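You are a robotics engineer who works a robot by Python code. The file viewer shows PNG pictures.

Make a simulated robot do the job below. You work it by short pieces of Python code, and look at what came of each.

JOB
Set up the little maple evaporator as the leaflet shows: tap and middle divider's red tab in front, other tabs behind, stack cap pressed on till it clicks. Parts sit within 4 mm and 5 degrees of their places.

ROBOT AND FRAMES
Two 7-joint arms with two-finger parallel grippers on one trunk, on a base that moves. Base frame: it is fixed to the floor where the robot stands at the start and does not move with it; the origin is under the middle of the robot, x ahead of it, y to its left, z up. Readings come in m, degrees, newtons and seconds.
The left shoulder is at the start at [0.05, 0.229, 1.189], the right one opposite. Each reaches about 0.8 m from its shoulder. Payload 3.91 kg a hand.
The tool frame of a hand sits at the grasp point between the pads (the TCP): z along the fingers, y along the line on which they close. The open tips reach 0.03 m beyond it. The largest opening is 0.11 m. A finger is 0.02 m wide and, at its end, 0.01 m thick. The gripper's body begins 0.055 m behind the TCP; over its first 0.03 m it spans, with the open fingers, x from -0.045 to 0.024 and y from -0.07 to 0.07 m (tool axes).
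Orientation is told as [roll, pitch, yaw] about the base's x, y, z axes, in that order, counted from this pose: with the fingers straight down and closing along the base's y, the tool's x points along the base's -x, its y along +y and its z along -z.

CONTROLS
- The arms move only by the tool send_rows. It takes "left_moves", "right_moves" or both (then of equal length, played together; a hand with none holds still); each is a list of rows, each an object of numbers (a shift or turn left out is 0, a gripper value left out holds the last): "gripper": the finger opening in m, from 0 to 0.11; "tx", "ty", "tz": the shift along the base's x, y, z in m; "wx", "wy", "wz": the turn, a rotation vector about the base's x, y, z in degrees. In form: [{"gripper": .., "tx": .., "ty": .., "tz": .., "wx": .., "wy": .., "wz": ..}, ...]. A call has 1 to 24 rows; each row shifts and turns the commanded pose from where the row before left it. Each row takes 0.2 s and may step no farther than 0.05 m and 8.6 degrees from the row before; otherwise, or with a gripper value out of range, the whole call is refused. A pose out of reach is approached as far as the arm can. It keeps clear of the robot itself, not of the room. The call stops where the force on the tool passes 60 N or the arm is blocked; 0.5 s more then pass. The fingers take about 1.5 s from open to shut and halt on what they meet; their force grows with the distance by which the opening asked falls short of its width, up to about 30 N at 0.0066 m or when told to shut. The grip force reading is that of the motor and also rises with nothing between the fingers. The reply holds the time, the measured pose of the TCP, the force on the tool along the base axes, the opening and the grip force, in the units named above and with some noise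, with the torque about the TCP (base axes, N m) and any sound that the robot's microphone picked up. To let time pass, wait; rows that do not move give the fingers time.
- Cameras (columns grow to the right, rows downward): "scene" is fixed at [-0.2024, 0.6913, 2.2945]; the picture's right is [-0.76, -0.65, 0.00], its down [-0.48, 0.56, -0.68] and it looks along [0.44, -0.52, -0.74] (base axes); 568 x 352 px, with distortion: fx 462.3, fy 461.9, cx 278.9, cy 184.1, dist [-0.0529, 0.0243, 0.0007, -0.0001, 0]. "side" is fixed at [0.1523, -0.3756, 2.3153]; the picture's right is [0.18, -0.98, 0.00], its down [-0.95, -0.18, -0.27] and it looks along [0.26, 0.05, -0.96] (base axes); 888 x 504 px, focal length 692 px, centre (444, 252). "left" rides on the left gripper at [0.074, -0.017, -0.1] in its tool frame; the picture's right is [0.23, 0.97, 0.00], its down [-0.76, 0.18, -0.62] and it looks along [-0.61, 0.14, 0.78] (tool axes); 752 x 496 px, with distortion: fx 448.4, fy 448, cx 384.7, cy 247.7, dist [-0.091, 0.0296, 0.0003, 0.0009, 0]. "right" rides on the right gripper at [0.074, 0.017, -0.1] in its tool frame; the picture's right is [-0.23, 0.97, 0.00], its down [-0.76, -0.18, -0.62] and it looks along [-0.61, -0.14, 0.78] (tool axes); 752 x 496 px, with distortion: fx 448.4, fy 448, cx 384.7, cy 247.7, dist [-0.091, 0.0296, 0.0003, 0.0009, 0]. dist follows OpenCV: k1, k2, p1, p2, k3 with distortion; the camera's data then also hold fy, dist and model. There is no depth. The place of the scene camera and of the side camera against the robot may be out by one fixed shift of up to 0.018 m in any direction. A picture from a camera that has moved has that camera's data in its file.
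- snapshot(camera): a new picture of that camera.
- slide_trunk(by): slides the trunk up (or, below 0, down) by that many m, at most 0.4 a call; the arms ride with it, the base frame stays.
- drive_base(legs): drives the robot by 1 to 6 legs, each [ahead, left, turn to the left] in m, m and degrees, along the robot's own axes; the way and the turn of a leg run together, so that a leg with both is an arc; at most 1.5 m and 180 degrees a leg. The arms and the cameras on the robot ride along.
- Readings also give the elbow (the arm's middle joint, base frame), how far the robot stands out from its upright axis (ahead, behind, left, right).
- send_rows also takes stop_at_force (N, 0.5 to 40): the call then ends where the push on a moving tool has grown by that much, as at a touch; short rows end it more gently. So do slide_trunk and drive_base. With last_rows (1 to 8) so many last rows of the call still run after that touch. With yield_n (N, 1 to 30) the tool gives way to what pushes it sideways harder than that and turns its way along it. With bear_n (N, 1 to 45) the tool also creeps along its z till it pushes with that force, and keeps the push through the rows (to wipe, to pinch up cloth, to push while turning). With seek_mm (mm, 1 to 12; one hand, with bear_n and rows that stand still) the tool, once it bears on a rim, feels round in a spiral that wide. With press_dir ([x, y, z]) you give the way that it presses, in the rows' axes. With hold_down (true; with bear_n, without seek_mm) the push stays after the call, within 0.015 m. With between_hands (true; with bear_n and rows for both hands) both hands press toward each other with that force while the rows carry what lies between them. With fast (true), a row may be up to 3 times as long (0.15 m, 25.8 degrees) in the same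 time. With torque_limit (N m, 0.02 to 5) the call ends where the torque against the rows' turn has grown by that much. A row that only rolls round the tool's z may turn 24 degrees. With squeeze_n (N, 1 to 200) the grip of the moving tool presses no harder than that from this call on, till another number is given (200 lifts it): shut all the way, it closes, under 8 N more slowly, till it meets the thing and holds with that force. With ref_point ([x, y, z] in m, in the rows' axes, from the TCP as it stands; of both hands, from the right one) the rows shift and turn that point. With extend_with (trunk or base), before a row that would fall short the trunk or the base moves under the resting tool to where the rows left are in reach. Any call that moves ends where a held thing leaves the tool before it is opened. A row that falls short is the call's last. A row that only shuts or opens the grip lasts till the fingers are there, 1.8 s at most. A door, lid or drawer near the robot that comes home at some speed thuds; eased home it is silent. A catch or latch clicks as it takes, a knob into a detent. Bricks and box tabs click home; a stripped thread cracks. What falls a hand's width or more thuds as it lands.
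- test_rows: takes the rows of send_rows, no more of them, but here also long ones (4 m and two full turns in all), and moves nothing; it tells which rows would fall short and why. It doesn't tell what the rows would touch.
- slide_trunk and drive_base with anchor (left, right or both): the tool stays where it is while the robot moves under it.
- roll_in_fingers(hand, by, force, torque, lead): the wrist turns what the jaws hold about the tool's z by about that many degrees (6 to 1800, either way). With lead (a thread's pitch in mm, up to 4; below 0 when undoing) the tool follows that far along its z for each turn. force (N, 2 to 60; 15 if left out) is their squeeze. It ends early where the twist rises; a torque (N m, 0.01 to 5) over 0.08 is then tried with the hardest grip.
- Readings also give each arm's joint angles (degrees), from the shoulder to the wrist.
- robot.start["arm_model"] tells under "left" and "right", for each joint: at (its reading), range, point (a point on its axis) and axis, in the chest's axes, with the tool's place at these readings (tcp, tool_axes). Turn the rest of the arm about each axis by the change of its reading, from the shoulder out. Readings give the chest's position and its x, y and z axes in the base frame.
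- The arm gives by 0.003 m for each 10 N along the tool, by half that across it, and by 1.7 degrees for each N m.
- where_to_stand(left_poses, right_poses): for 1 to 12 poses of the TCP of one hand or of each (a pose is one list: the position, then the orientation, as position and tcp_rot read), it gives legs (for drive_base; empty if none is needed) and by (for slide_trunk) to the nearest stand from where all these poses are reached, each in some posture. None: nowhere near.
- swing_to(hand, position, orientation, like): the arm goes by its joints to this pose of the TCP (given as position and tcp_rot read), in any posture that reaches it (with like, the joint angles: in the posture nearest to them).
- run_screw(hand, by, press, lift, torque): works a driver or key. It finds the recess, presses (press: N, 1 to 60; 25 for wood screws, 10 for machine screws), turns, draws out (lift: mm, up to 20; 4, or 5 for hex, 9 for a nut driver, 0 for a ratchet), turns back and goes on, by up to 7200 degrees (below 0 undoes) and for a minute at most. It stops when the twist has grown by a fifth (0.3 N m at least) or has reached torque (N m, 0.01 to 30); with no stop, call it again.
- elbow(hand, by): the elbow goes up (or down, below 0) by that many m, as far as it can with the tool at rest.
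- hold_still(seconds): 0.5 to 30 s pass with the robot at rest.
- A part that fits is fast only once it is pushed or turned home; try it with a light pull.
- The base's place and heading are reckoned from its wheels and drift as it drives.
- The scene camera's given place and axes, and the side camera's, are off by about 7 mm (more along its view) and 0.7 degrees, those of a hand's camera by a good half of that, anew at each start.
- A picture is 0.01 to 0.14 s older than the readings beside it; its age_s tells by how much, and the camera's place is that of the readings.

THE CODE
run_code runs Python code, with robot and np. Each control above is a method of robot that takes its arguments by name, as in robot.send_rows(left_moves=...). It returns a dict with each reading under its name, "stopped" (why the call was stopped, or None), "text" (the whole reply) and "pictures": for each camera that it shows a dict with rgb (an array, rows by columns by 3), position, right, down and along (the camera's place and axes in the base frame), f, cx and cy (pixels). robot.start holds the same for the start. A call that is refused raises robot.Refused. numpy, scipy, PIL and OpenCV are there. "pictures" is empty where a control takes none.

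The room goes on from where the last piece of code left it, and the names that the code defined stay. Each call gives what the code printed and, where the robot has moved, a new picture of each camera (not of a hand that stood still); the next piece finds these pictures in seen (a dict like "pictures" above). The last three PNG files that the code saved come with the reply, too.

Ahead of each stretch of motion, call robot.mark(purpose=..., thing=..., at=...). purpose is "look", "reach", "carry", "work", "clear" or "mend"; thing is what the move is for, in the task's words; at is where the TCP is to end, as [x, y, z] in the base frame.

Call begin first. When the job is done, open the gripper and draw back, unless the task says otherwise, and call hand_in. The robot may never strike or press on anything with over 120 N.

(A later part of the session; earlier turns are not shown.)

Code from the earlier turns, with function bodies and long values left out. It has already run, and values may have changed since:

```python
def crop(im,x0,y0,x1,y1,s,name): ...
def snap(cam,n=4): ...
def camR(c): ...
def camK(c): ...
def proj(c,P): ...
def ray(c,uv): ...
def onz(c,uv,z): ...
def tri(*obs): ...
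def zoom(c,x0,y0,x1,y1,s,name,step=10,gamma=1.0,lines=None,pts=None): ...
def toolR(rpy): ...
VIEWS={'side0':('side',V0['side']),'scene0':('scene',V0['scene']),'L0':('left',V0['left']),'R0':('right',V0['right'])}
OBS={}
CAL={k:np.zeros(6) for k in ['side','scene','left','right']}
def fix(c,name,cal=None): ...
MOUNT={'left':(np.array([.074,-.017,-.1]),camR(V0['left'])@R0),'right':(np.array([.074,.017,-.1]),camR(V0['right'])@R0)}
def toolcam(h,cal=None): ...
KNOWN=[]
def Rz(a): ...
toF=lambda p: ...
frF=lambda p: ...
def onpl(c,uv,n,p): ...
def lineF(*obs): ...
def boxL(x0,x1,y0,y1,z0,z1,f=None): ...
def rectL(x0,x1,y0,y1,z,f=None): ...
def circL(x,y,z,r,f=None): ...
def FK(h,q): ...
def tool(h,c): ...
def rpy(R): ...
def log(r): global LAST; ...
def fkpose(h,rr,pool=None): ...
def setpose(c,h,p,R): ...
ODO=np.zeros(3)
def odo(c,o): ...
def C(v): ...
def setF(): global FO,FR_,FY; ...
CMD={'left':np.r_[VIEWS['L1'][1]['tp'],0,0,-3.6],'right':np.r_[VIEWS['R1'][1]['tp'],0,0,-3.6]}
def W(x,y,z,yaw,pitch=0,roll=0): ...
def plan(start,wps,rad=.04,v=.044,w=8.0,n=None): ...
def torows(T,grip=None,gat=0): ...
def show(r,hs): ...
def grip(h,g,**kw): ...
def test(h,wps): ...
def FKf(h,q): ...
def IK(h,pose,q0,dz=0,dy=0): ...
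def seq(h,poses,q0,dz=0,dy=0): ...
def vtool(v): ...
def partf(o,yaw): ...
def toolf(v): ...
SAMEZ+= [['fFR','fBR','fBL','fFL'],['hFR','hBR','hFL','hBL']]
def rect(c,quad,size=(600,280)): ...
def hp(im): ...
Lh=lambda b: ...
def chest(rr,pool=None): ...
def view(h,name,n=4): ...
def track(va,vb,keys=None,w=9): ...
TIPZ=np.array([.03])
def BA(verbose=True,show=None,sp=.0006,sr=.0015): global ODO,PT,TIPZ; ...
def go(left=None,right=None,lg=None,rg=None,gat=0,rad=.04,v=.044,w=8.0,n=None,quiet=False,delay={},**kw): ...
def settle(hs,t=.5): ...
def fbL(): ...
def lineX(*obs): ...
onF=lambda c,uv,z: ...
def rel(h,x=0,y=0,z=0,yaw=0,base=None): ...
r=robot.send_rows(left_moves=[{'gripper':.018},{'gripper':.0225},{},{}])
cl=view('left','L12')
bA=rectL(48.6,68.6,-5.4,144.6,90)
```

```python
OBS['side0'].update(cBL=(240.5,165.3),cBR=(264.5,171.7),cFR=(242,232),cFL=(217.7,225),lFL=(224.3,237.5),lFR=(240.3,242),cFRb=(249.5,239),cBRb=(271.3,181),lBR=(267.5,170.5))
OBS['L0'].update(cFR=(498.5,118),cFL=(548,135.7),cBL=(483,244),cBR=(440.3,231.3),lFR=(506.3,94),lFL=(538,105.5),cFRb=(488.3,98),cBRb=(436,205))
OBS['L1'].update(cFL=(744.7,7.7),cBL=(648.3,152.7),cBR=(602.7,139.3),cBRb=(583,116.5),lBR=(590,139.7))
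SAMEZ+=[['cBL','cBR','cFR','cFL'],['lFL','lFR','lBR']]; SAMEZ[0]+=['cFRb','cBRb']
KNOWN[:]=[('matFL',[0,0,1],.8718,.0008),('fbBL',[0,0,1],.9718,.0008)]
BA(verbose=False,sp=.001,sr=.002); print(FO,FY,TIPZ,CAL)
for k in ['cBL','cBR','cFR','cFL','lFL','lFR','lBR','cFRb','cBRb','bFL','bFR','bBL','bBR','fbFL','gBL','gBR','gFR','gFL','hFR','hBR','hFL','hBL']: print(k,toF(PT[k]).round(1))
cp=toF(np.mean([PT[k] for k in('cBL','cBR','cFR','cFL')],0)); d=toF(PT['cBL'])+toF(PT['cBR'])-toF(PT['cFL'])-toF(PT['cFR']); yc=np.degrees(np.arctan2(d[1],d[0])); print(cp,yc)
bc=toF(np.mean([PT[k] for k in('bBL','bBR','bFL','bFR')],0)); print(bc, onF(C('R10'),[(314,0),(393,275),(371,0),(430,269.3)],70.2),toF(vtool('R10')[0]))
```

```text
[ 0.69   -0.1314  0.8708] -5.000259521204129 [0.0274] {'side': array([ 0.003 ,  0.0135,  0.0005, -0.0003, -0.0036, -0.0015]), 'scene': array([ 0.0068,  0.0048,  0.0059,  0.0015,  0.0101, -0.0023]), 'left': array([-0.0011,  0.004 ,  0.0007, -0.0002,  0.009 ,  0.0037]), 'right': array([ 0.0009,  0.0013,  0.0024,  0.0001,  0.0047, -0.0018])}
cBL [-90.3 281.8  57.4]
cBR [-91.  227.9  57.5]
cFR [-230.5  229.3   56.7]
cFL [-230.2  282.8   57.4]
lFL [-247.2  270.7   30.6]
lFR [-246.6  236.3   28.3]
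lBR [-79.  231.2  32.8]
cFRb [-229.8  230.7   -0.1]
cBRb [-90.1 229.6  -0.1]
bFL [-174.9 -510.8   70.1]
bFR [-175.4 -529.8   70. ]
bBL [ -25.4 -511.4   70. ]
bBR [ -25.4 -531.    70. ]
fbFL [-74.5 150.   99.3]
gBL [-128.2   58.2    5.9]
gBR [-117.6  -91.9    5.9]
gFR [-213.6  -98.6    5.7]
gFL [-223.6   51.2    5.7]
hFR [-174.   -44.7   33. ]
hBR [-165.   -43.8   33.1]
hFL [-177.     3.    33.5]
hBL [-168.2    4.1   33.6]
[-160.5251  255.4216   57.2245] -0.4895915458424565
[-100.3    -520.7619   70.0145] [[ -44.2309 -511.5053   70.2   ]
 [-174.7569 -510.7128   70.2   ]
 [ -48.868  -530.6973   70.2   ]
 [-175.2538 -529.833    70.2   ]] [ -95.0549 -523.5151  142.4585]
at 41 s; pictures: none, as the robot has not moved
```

```python
CMD['right'][:3]=vtool('R10')[0]
GB=W(bc[0]-6,-520.7,82.5,-180.25)
robot.mark(purpose='reach',thing='second fire brick',at=GB[:3].tolist())
r=go(left=[rel('left',0,-1,70),W(cp[0],cp[1],185,yc)],right=[W(bc[0]-6,-520.7,115,-180.25),GB],lg=.075,rg=.032,gat=3,rad=.03)
c=view('right','R11'); cl=view('left','L13')
zoom(c,200,0,600,330,3,'a.png',gamma=0.8,lines=boxL(-69,81,-10,10,12,82,toolf('R11')),pts=np.array([PT[k] for k in('d3B','d2B','tabFR','matFR')]))
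zoom(cl,0,0,752,330,2.2,'b.png',gamma=0.7,pts=np.array(list(PT.values())),step=20)
```

```text
left F [-161.5  255.3  183.1] cmd [-160.5  255.4  185. ] fk [-160.   255.9  183.4] rot [0.1, 0.1, -5.5] [ 0.   0.  -5.5] 
  force [0.0, 0.6, -0.8] M [-0.02, 0.02, 0.04] gap 0.0754 0.1 
  q [96.1, 60.2, -87.2, 115.5, 96.2, -96.1, 53.9] elbow [0.3827, 0.3861, 1.2091]
right F [-106.8 -518.2   82.9] cmd [-106.3 -520.7   82.5] fk [-105.9 -518.1   81.7] rot [-0.1, 0.1, 174.8] [   0.     0.  -185.3] 
  force [0.2, 0.9, -1.0] M [-0.03, 0.02, 0.01] gap 0.032 0.0 
  q [86.2, 76.4, -94.2, 81.0, -89.7, 82.0, 6.3] elbow [0.2411, -0.625, 1.1838]
t 44.8 trunk [-0.409, 0.094] stopped None ["left joints allow a turn about the tool's z of: [220.0, -120.0]", "right joints allow a turn about the tool's z of: [160.0, -170.0]", 'stops so far: 1']
R11 read [-106.8 -518.2   82.9] cam [-107.7 -519.6   83.3] fk [-105.9 -518.1   81.7] rpy [ -0.1   0.1 174.8] [ -0.03   0.04 174.61] [  0.04   0.07 174.7 ]
L13 read [-161.5  255.3  183.1] cam [-161.7  254.8  183.1] fk [-160.   255.9  183.4] rpy [ 0.1  0.1 -5.5] [ 0.12  0.05 -5.45] [ 0.12  0.04 -5.41]
at 45 s; pictures: scene, right, left, side, a.png, b.png
```

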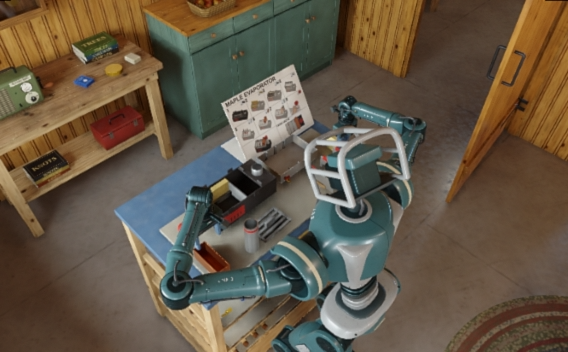

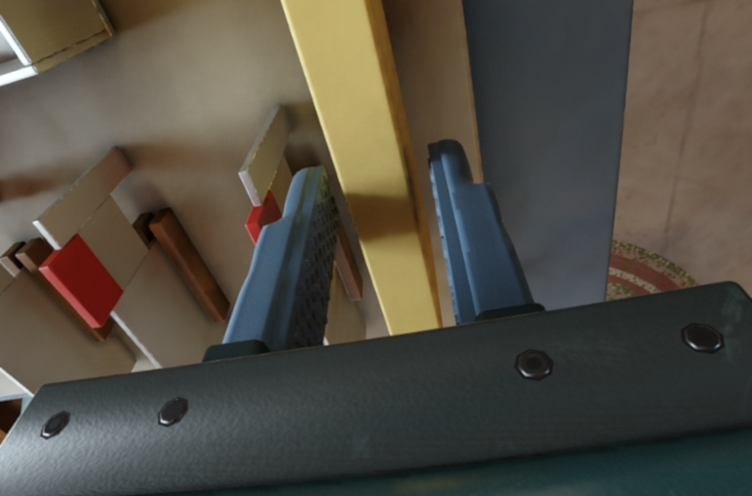

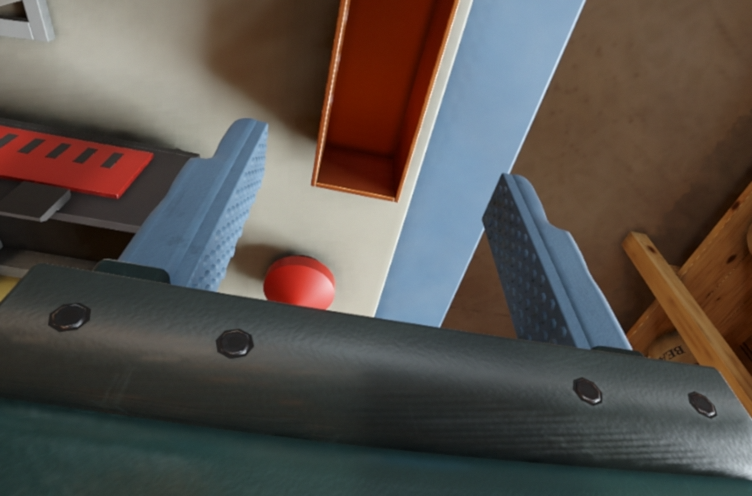

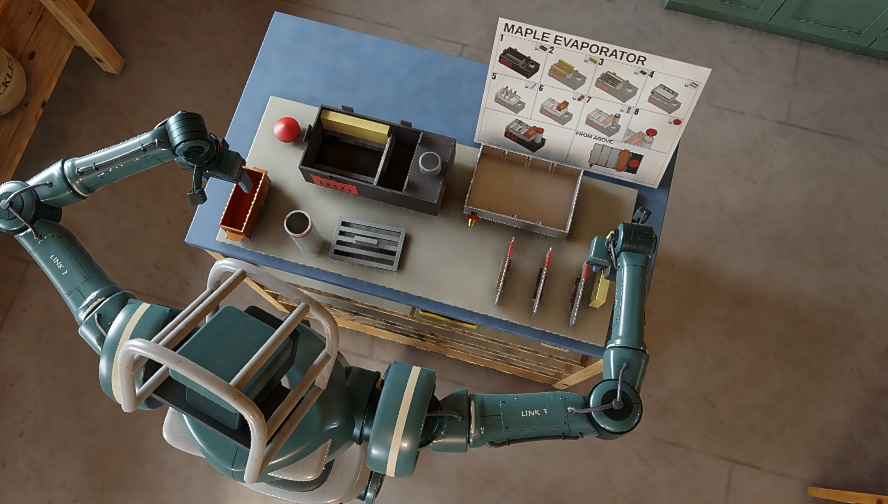

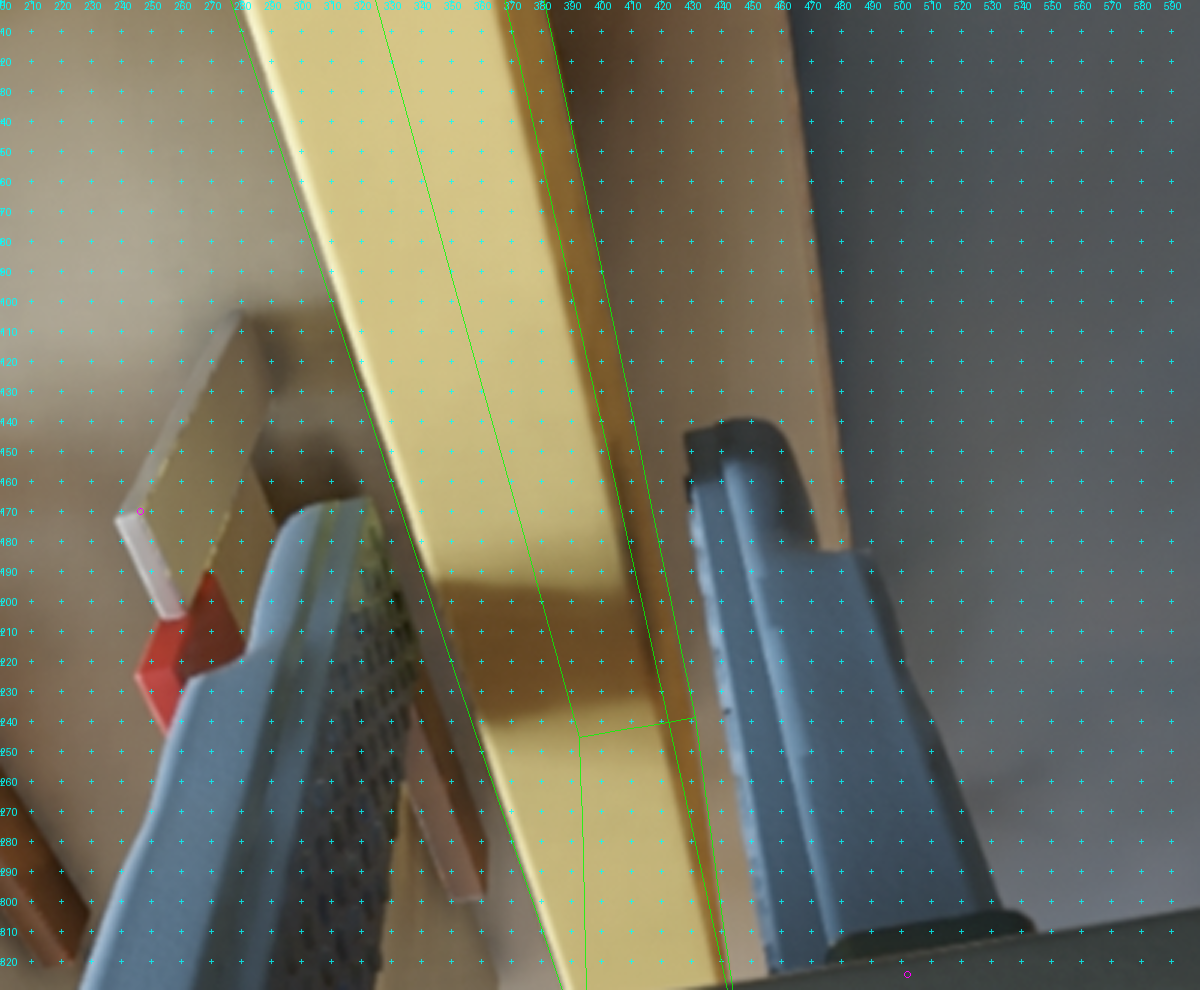

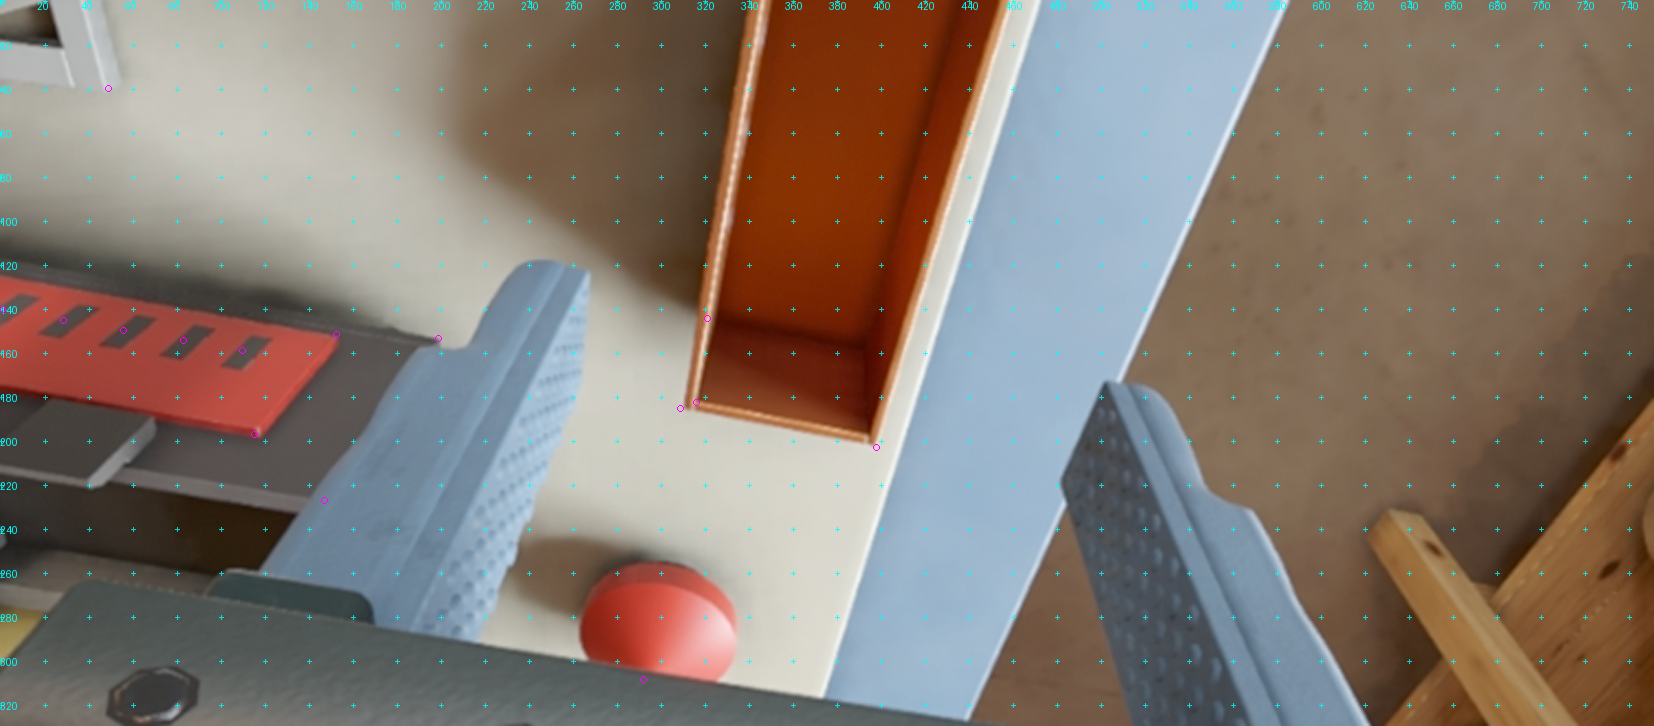

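```python
def close(h,seq_,**kw):
    r=robot.send_rows(**{h+'_moves':[{'gripper':g} for g in seq_]+[{},{}]},**kw); log(r); show(r,[h]); return r
r=close('right',[.024,.020,.017,.014])
c=view('right','R12'); zoom(c,200,0,600,330,3,'c.png',gamma=0.8,lines=boxL(-69,81,-10,10,12,82,toolf('R12')),pts=np.array([PT[k] for k in('d3B','d2B','tabFR','matFR')]))
assert .0185<r['right_finger_gap']<.021
wp=[rel('right',0,0,120),W(-90,-250,235,-130),W(-58.6,63.6,232,-90),W(-58.6,63.6,192,-90)]
test('right',wp+[W(-58.6,63.6,131,-90)])
robot.mark(purpose='carry',thing='second fire brick, to the front slot of the firebox',at=frF([-58.6,63.6,132]).tolist())
r=go(right=wp,rad=[.04,.08,.018],quiet=True); r=settle(['right'])
c=view('right','R13'); VIEWS['s4']=('side',snap('side',6)); cl=view('left','L14')
bkL=boxL(-69,81,-10,10,12,82,toolf('R13'))
zoom(C('s4'),280,110,410,200,11,'a.png',gamma=0.7,lines=bkL)
zoom(c,250,0,752,330,3.2,'b.png',gamma=0.55,lines=fbL()+bA)
```

```text
right F [-106.8 -520.1   83.1] cmd [-106.3 -520.7   82.5] fk [-106.2 -518.8   82.7] rot [-0.1, 0.1, 174.8] [   0.     0.  -185.3] 
  force [0.0, -0.9, 0.8] M [0.0, -0.03, 0.0] gap 0.0194 25.9 
  q [86.3, 76.5, -94.1, 81.0, -89.7, 82.2, 6.2] elbow [0.2411, -0.625, 1.1838]
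t 46.3 trunk [-0.409, 0.094] stopped None ['left_mean force: [-0.03, -0.33, 0.07]', 'right_mean force: [-0.17, -0.21, 0.12]', "right joints allow a turn about the tool's z of: [160.0, -170.0]", 'stops so far: 1']
R12 read [-106.8 -520.1   83.1] cam [-108.2 -520.    82.7] fk [-106.2 -518.8   82.7] rpy [ -0.1   0.1 174.8] [  0.06   0.11 174.67] [  0.04   0.07 174.7 ]
right every row is in reach 

right F [-59.2  64.7 194. ] cmd [-58.6  63.6 192. ] fk [-58.6  65.  193. ] rot [0.1, 0.1, -95.0] [  0.   0. -95.] 
  force [0.6, -0.2, -4.8] M [-0.03, 0.05, 0.03] gap 0.0194 26.4 
  q [95.6, -1.2, -86.2, 63.6, -86.6, 95.7, -23.5] elbow [0.4761, -0.3161, 1.2244]
t 51.0 trunk [-0.409, 0.094] stopped None ['left_mean force: [-0.37, -0.32, 0.29]', 'right_mean force: [0.15, -0.12, -3.93]', 'stops so far: 1']
R13 read [-59.2  64.7 194. ] cam [-59.6  63.1 194.4] fk [-58.6  65.  193. ] rpy [  0.1   0.1 -95. ] [  0.     0.09 -95.06] [  0.03   0.07 -94.96]
L14 read [-161.1  255.2  182.7] cam [-161.4  254.7  182.7] fk [-160.   256.   183.4] rpy [ 0.1 -0.  -5.5] [ 0.08 -0.03 -5.44] [ 0.05 -0.12 -5.41]
at 51 s; pictures: scene, right, side, c.png, a.png, b.png
```

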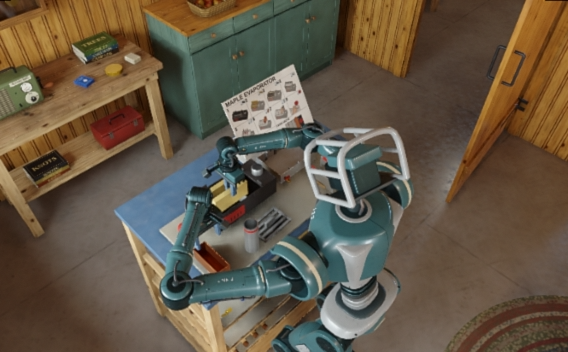

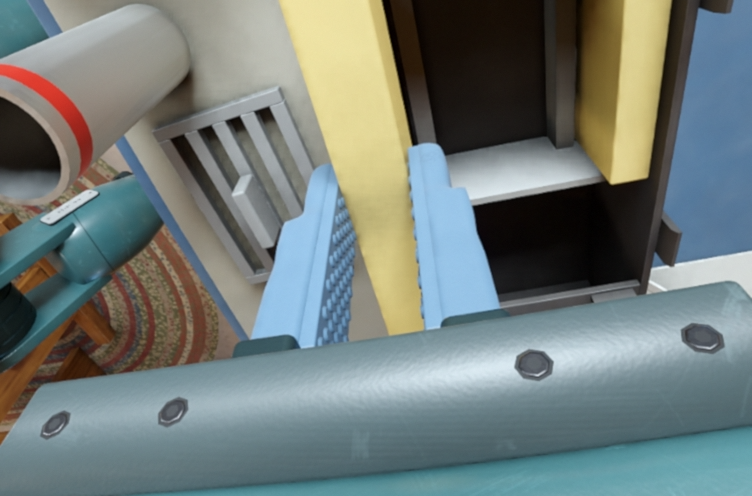

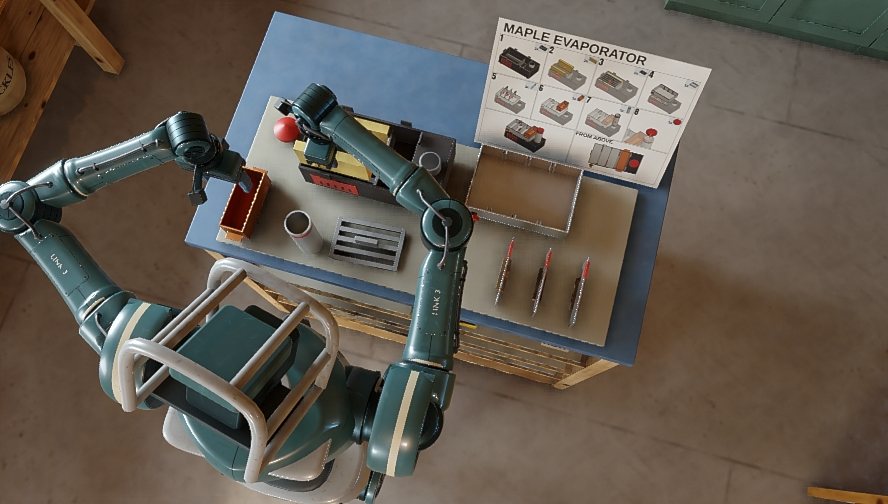

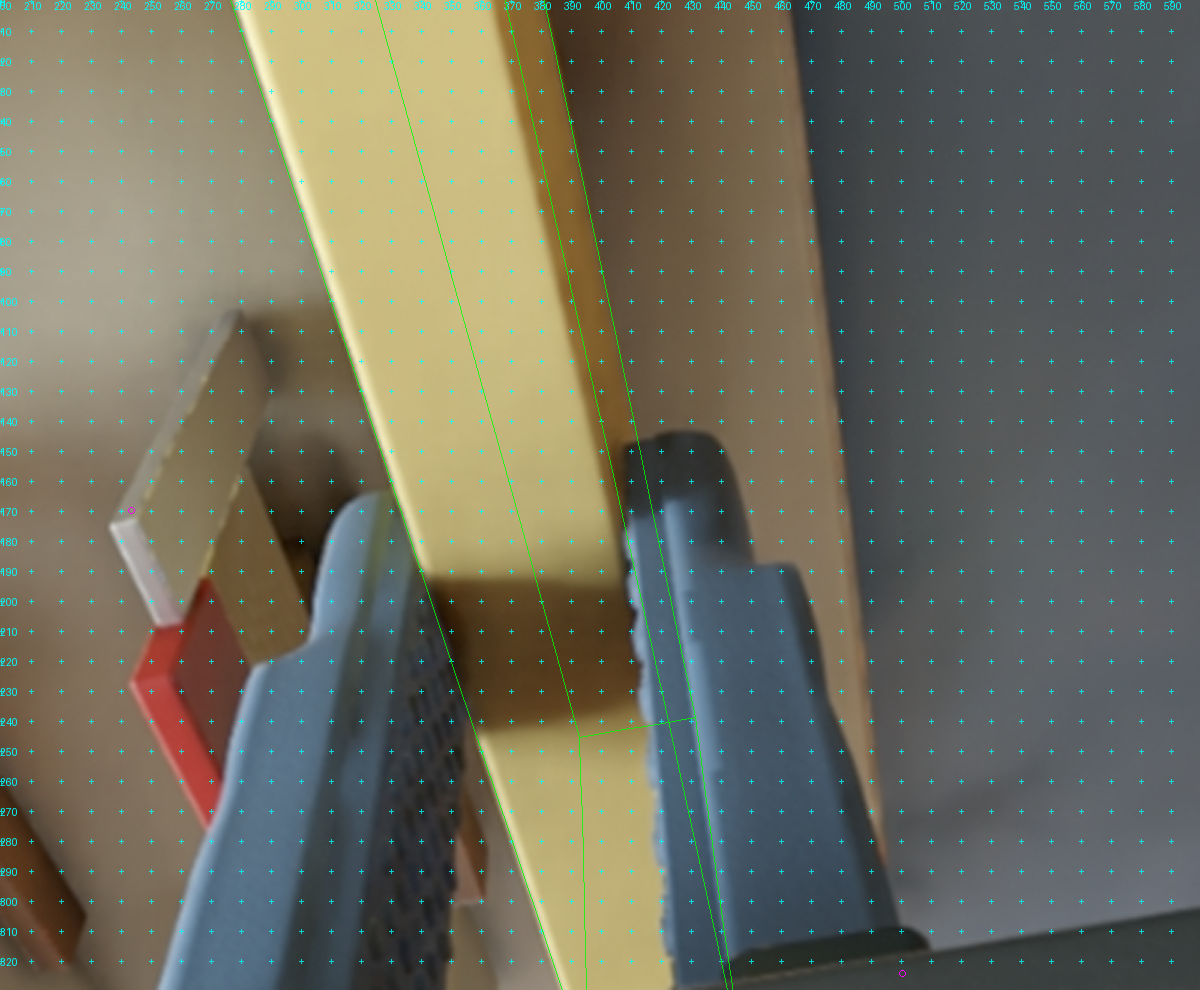

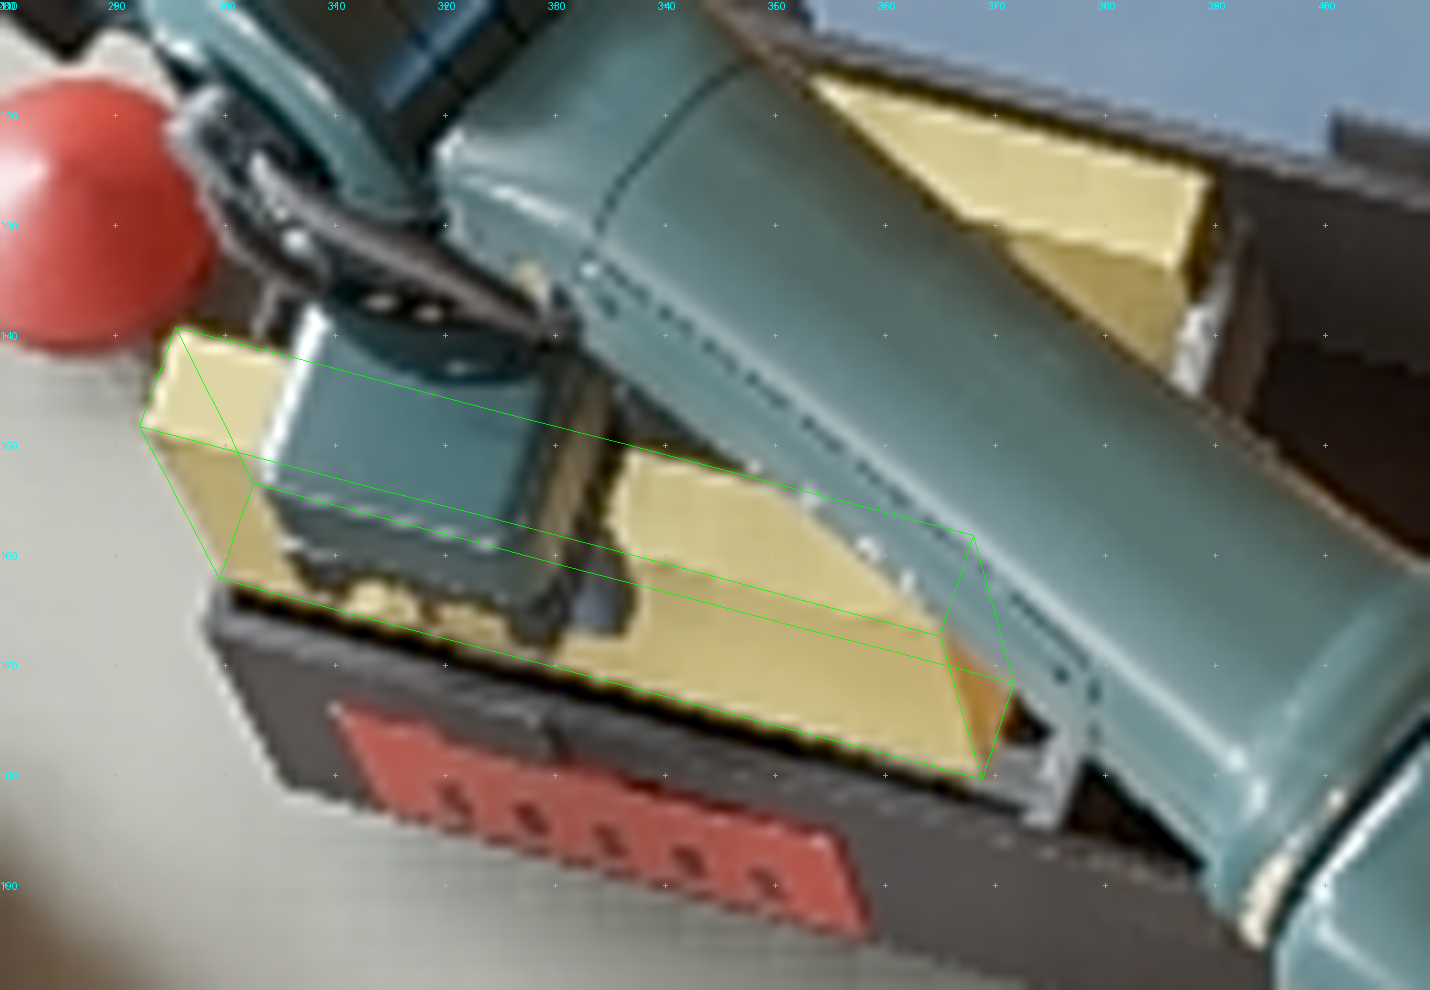

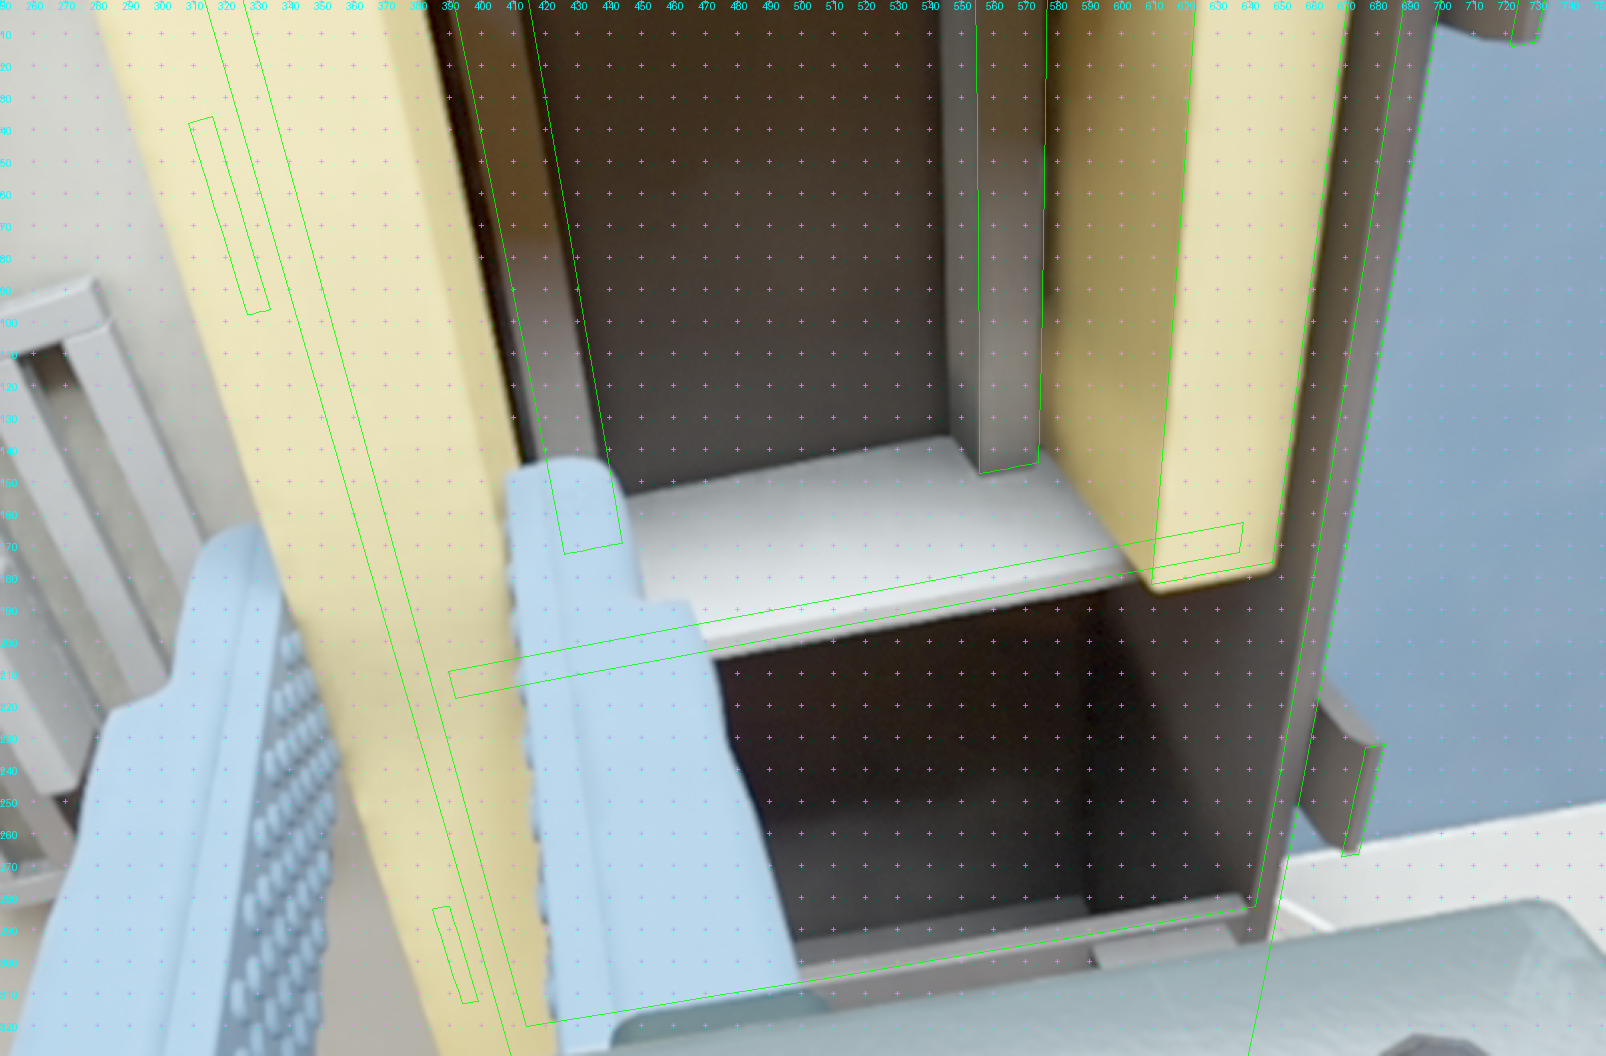

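```python
r=go(right=[rel('right',-.2,-.6,-5),rel('right',-.2,-.6,-61.3)],v=.012,rad=.002,stop_at_force=5)
c=view('right','R14')
zoom(c,150,0,752,330,2.5,'c.png',gamma=0.55,lines=fbL()+bA,step=20)
assert not r['stopped'] and r['right_wrist_force'][2]<0
r=robot.send_rows(right_moves=[{'gripper':.018},{'gripper':.0225},{},{}]); log(r); show(r,['right'])
c=view('right','R15'); VIEWS['s4']=('side',snap('side',6))
bB=rectL(-68.6,-48.6,-5.4,144.6,90.5)
zoom(C('s4'),280,110,410,200,11,'a.png',gamma=0.7,lines=bB)
zoom(c,0,0,752,330,2.2,'b.png',gamma=0.55,lines=fbL()+bA+bB,step=20,pts=np.array([PT[k] for k in PT if k[0] in 'gh']))
```

```text
right F [-60.   63.7 131.4] cmd [-58.8  63.  130.7] fk [-58.1  64.5 131.1] rot [0.1, 0.1, -95.0] [  0.   0. -95.] 
  force [-1.0, 0.0, -3.9] M [-0.05, 0.01, 0.01] gap 0.0194 26.3 
  q [90.0, -0.6, -89.8, 65.1, -90.2, 90.1, -22.9] elbow [0.479, -0.3187, 1.1921]
t 53.9 trunk [-0.409, 0.094] stopped None ["right joints allow a turn about the tool's z of: [190.0, -140.0]", 'stops so far: 1']
R14 read [-60.   63.7 131.4] cam [-59.3  61.8 132.6] fk [-58.1  64.5 131.1] rpy [  0.1   0.1 -95. ] [  0.04   0.12 -95.02] [  0.14   0.03 -95.01]
right F [-60.4  64.7 132.6] cmd [-58.8  63.  130.7] fk [-58.3  65.5 131.2] rot [0.1, 0.1, -95.1] [  0.   0. -95.] 
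  force [1.2, 0.2, 0.1] M [-0.01, -0.05, 0.06] gap 0.0228 0.1 
  q [90.0, -0.8, -89.8, 64.9, -90.2, 90.1, -22.9] elbow [0.4758, -0.3176, 1.1952]
t 54.9 trunk [-0.409, 0.094] stopped None ['left_mean force: [-0.18, 0.16, -0.02]', 'right_mean force: [-0.37, -0.29, -1.62]', "right joints allow a turn about the tool's z of: [190.0, -140.0]", 'stops so far: 1']
R15 read [-60.4  64.7 132.6] cam [-59.7  65.3 131.4] fk [-58.3  65.5 131.2] rpy [  0.1   0.1 -95.1] [  0.1    0.1  -95.12] [  0.14   0.03 -95.01]
at 55 s; pictures: scene, right, side, c.png, a.png, b.png
```

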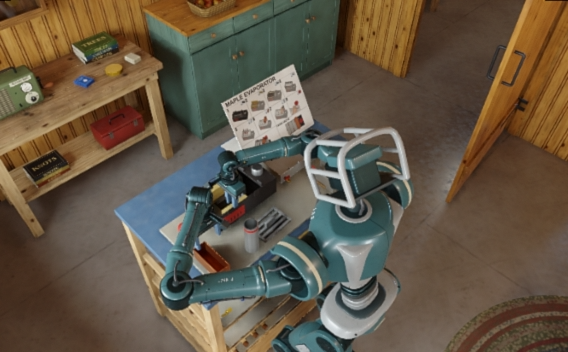

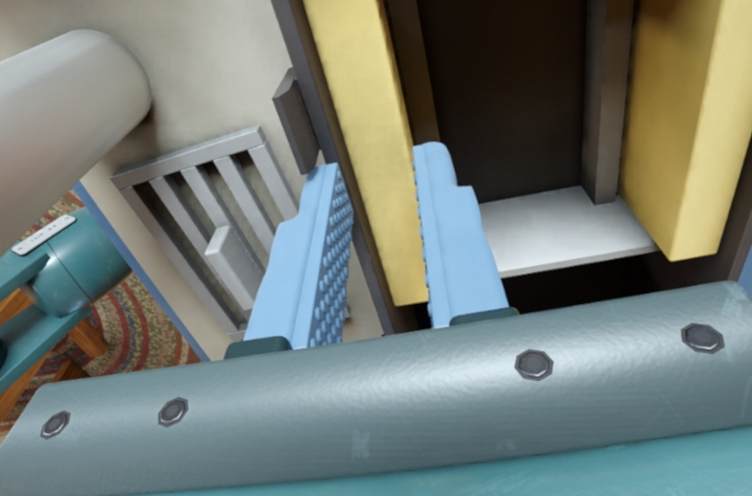

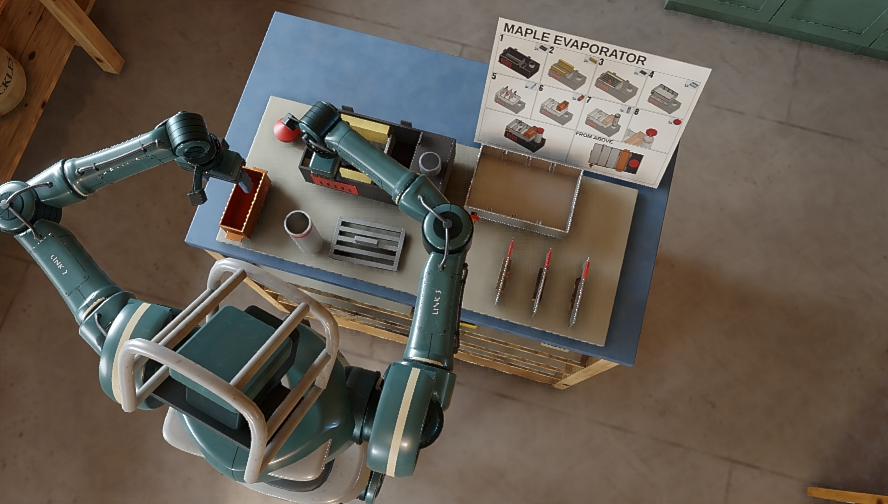

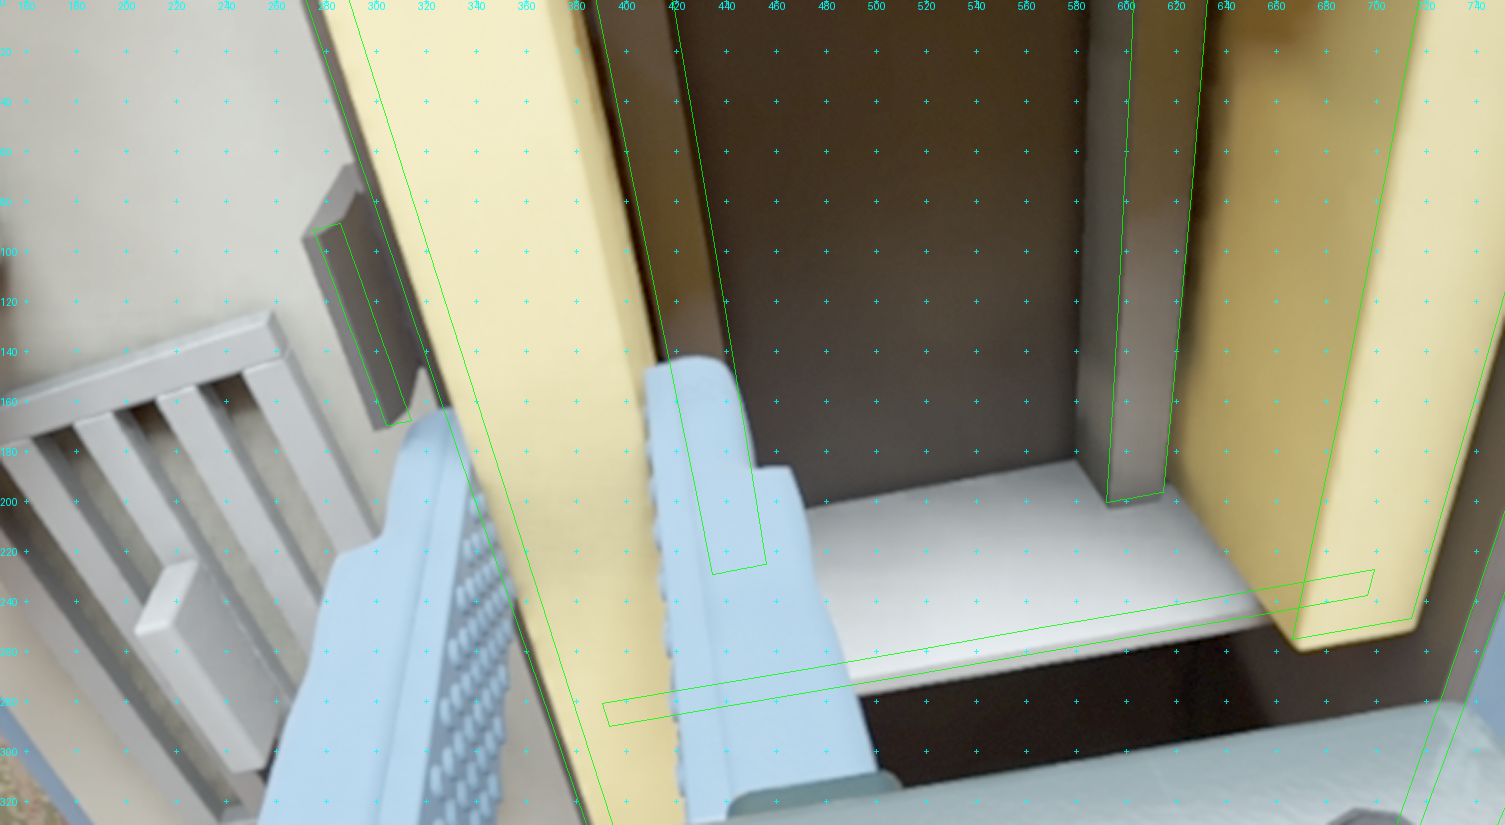

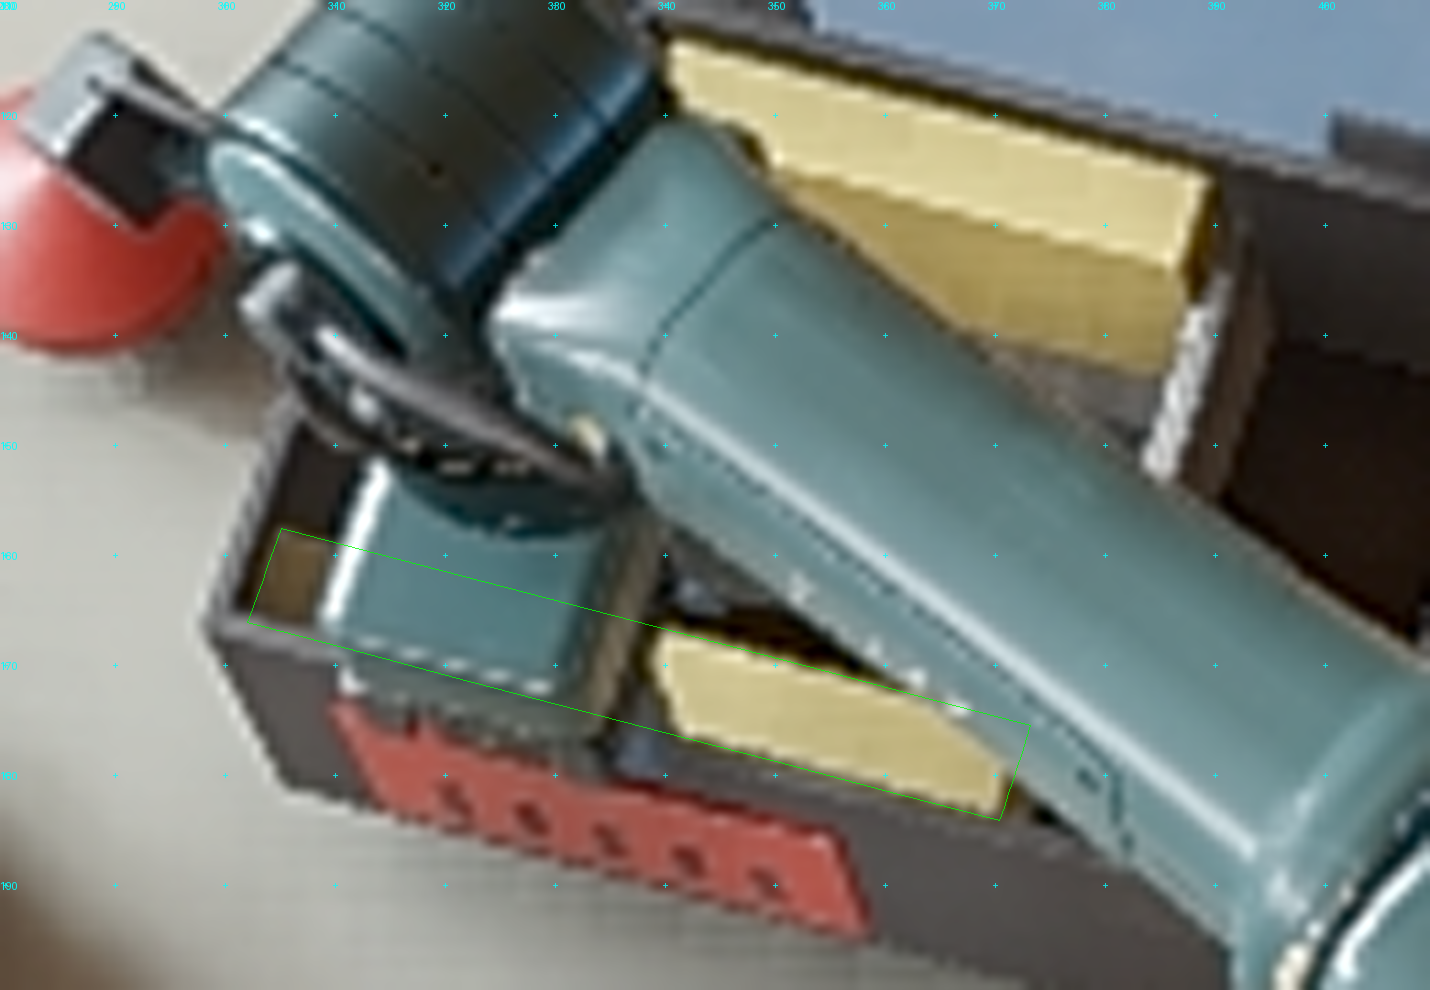

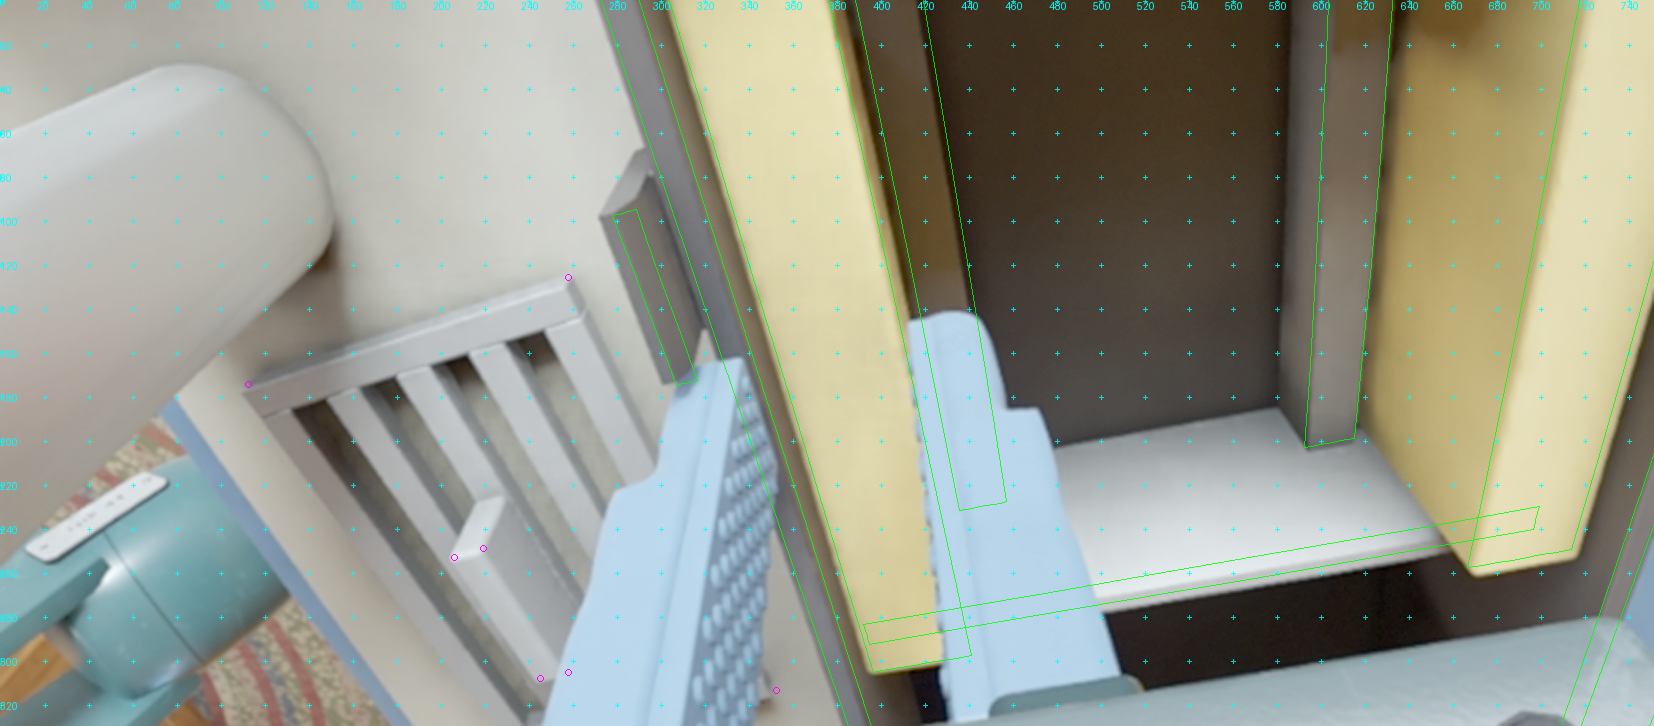

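```python
p0,R_=tool('right',odo(VIEWS['R0'][1],ODO))
for z in(1.36,1.375,1.39): print(z,((onz(C('side0'),[(392.2,420.2),(405.5,429.5),(417.2,415.2),(417.2,408.5),(404.5,401.2)],z)-p0)@R_*1000).round(0).tolist())
def housing(h,p,R,a=14,b=(-32,-2)):
    return lambda q:p+(MOUNT[h][0]+np.array(q,float)/1000@MOUNT[h][1])@R.T
p7,R7=vtool('R7')
zoom(C('L7'),0,60,160,220,6,'a.png',gamma=0.6,lines=boxL(-14,14,-14,14,-30,-2,housing('right',p7,R7)),step=20)
zoom(C('side0'),370,370,450,440,12,'b.png',gamma=0.6,lines=boxL(-14,14,-14,14,-30,-2,housing('right',p0,R_)),step=20)
gc=toF(np.mean([PT[k] for k in('gBL','gBR','gFL','gFR')],0)); hc=toF(np.mean([PT[k] for k in('hBL','hBR','hFL','hFR')],0)); d=toF(PT['gBL'])+toF(PT['gFL'])-toF(PT['gBR'])-toF(PT['gFR']); yg=np.degrees(np.arctan2(-d[0],d[1])); dg=d/np.linalg.norm(d); print(gc,hc,yg,toF(PT['stk']))
g=np.array(np.meshgrid(np.linspace(-14,14,8),np.linspace(-14,14,8),np.linspace(-30,-2,8))).reshape(3,-1).T
for off in(0,6,10):
    G=W(*(gc-off*dg)[:2],44,yg-90); Q=toF(housing('right',G[:3],toolR(G[3:]))(g)); s=toF(PT['stk'])
    dr=np.maximum(0,np.linalg.norm(Q[:,:2]-s[:2],axis=1)-27); dz=np.maximum(0,Q[:,2]-140); print(off,np.hypot(dr,dz).min())
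```

```text
1.36 [[91.0, 33.0, -100.0], [99.0, 13.0, -100.0], [78.0, 1.0, -100.0], [70.0, 3.0, -100.0], [63.0, 22.0, -100.0]]
1.375 [[91.0, 32.0, -115.0], [99.0, 12.0, -115.0], [79.0, 1.0, -115.0], [70.0, 2.0, -115.0], [64.0, 21.0, -115.0]]
1.39 [[91.0, 30.0, -130.0], [99.0, 11.0, -130.0], [79.0, -0.0, -130.0], [71.0, 1.0, -130.0], [65.0, 20.0, -130.0]]
[-170.7719  -20.2641    5.7904] [-171.0447  -20.3432   33.3069] 3.9283928771522016 [-200.1078  100.2082  138.3213]
0 13.279153457531466
6 17.140512170546614
10 19.856694403160738
at 55 s; pictures: a.png, b.png
```

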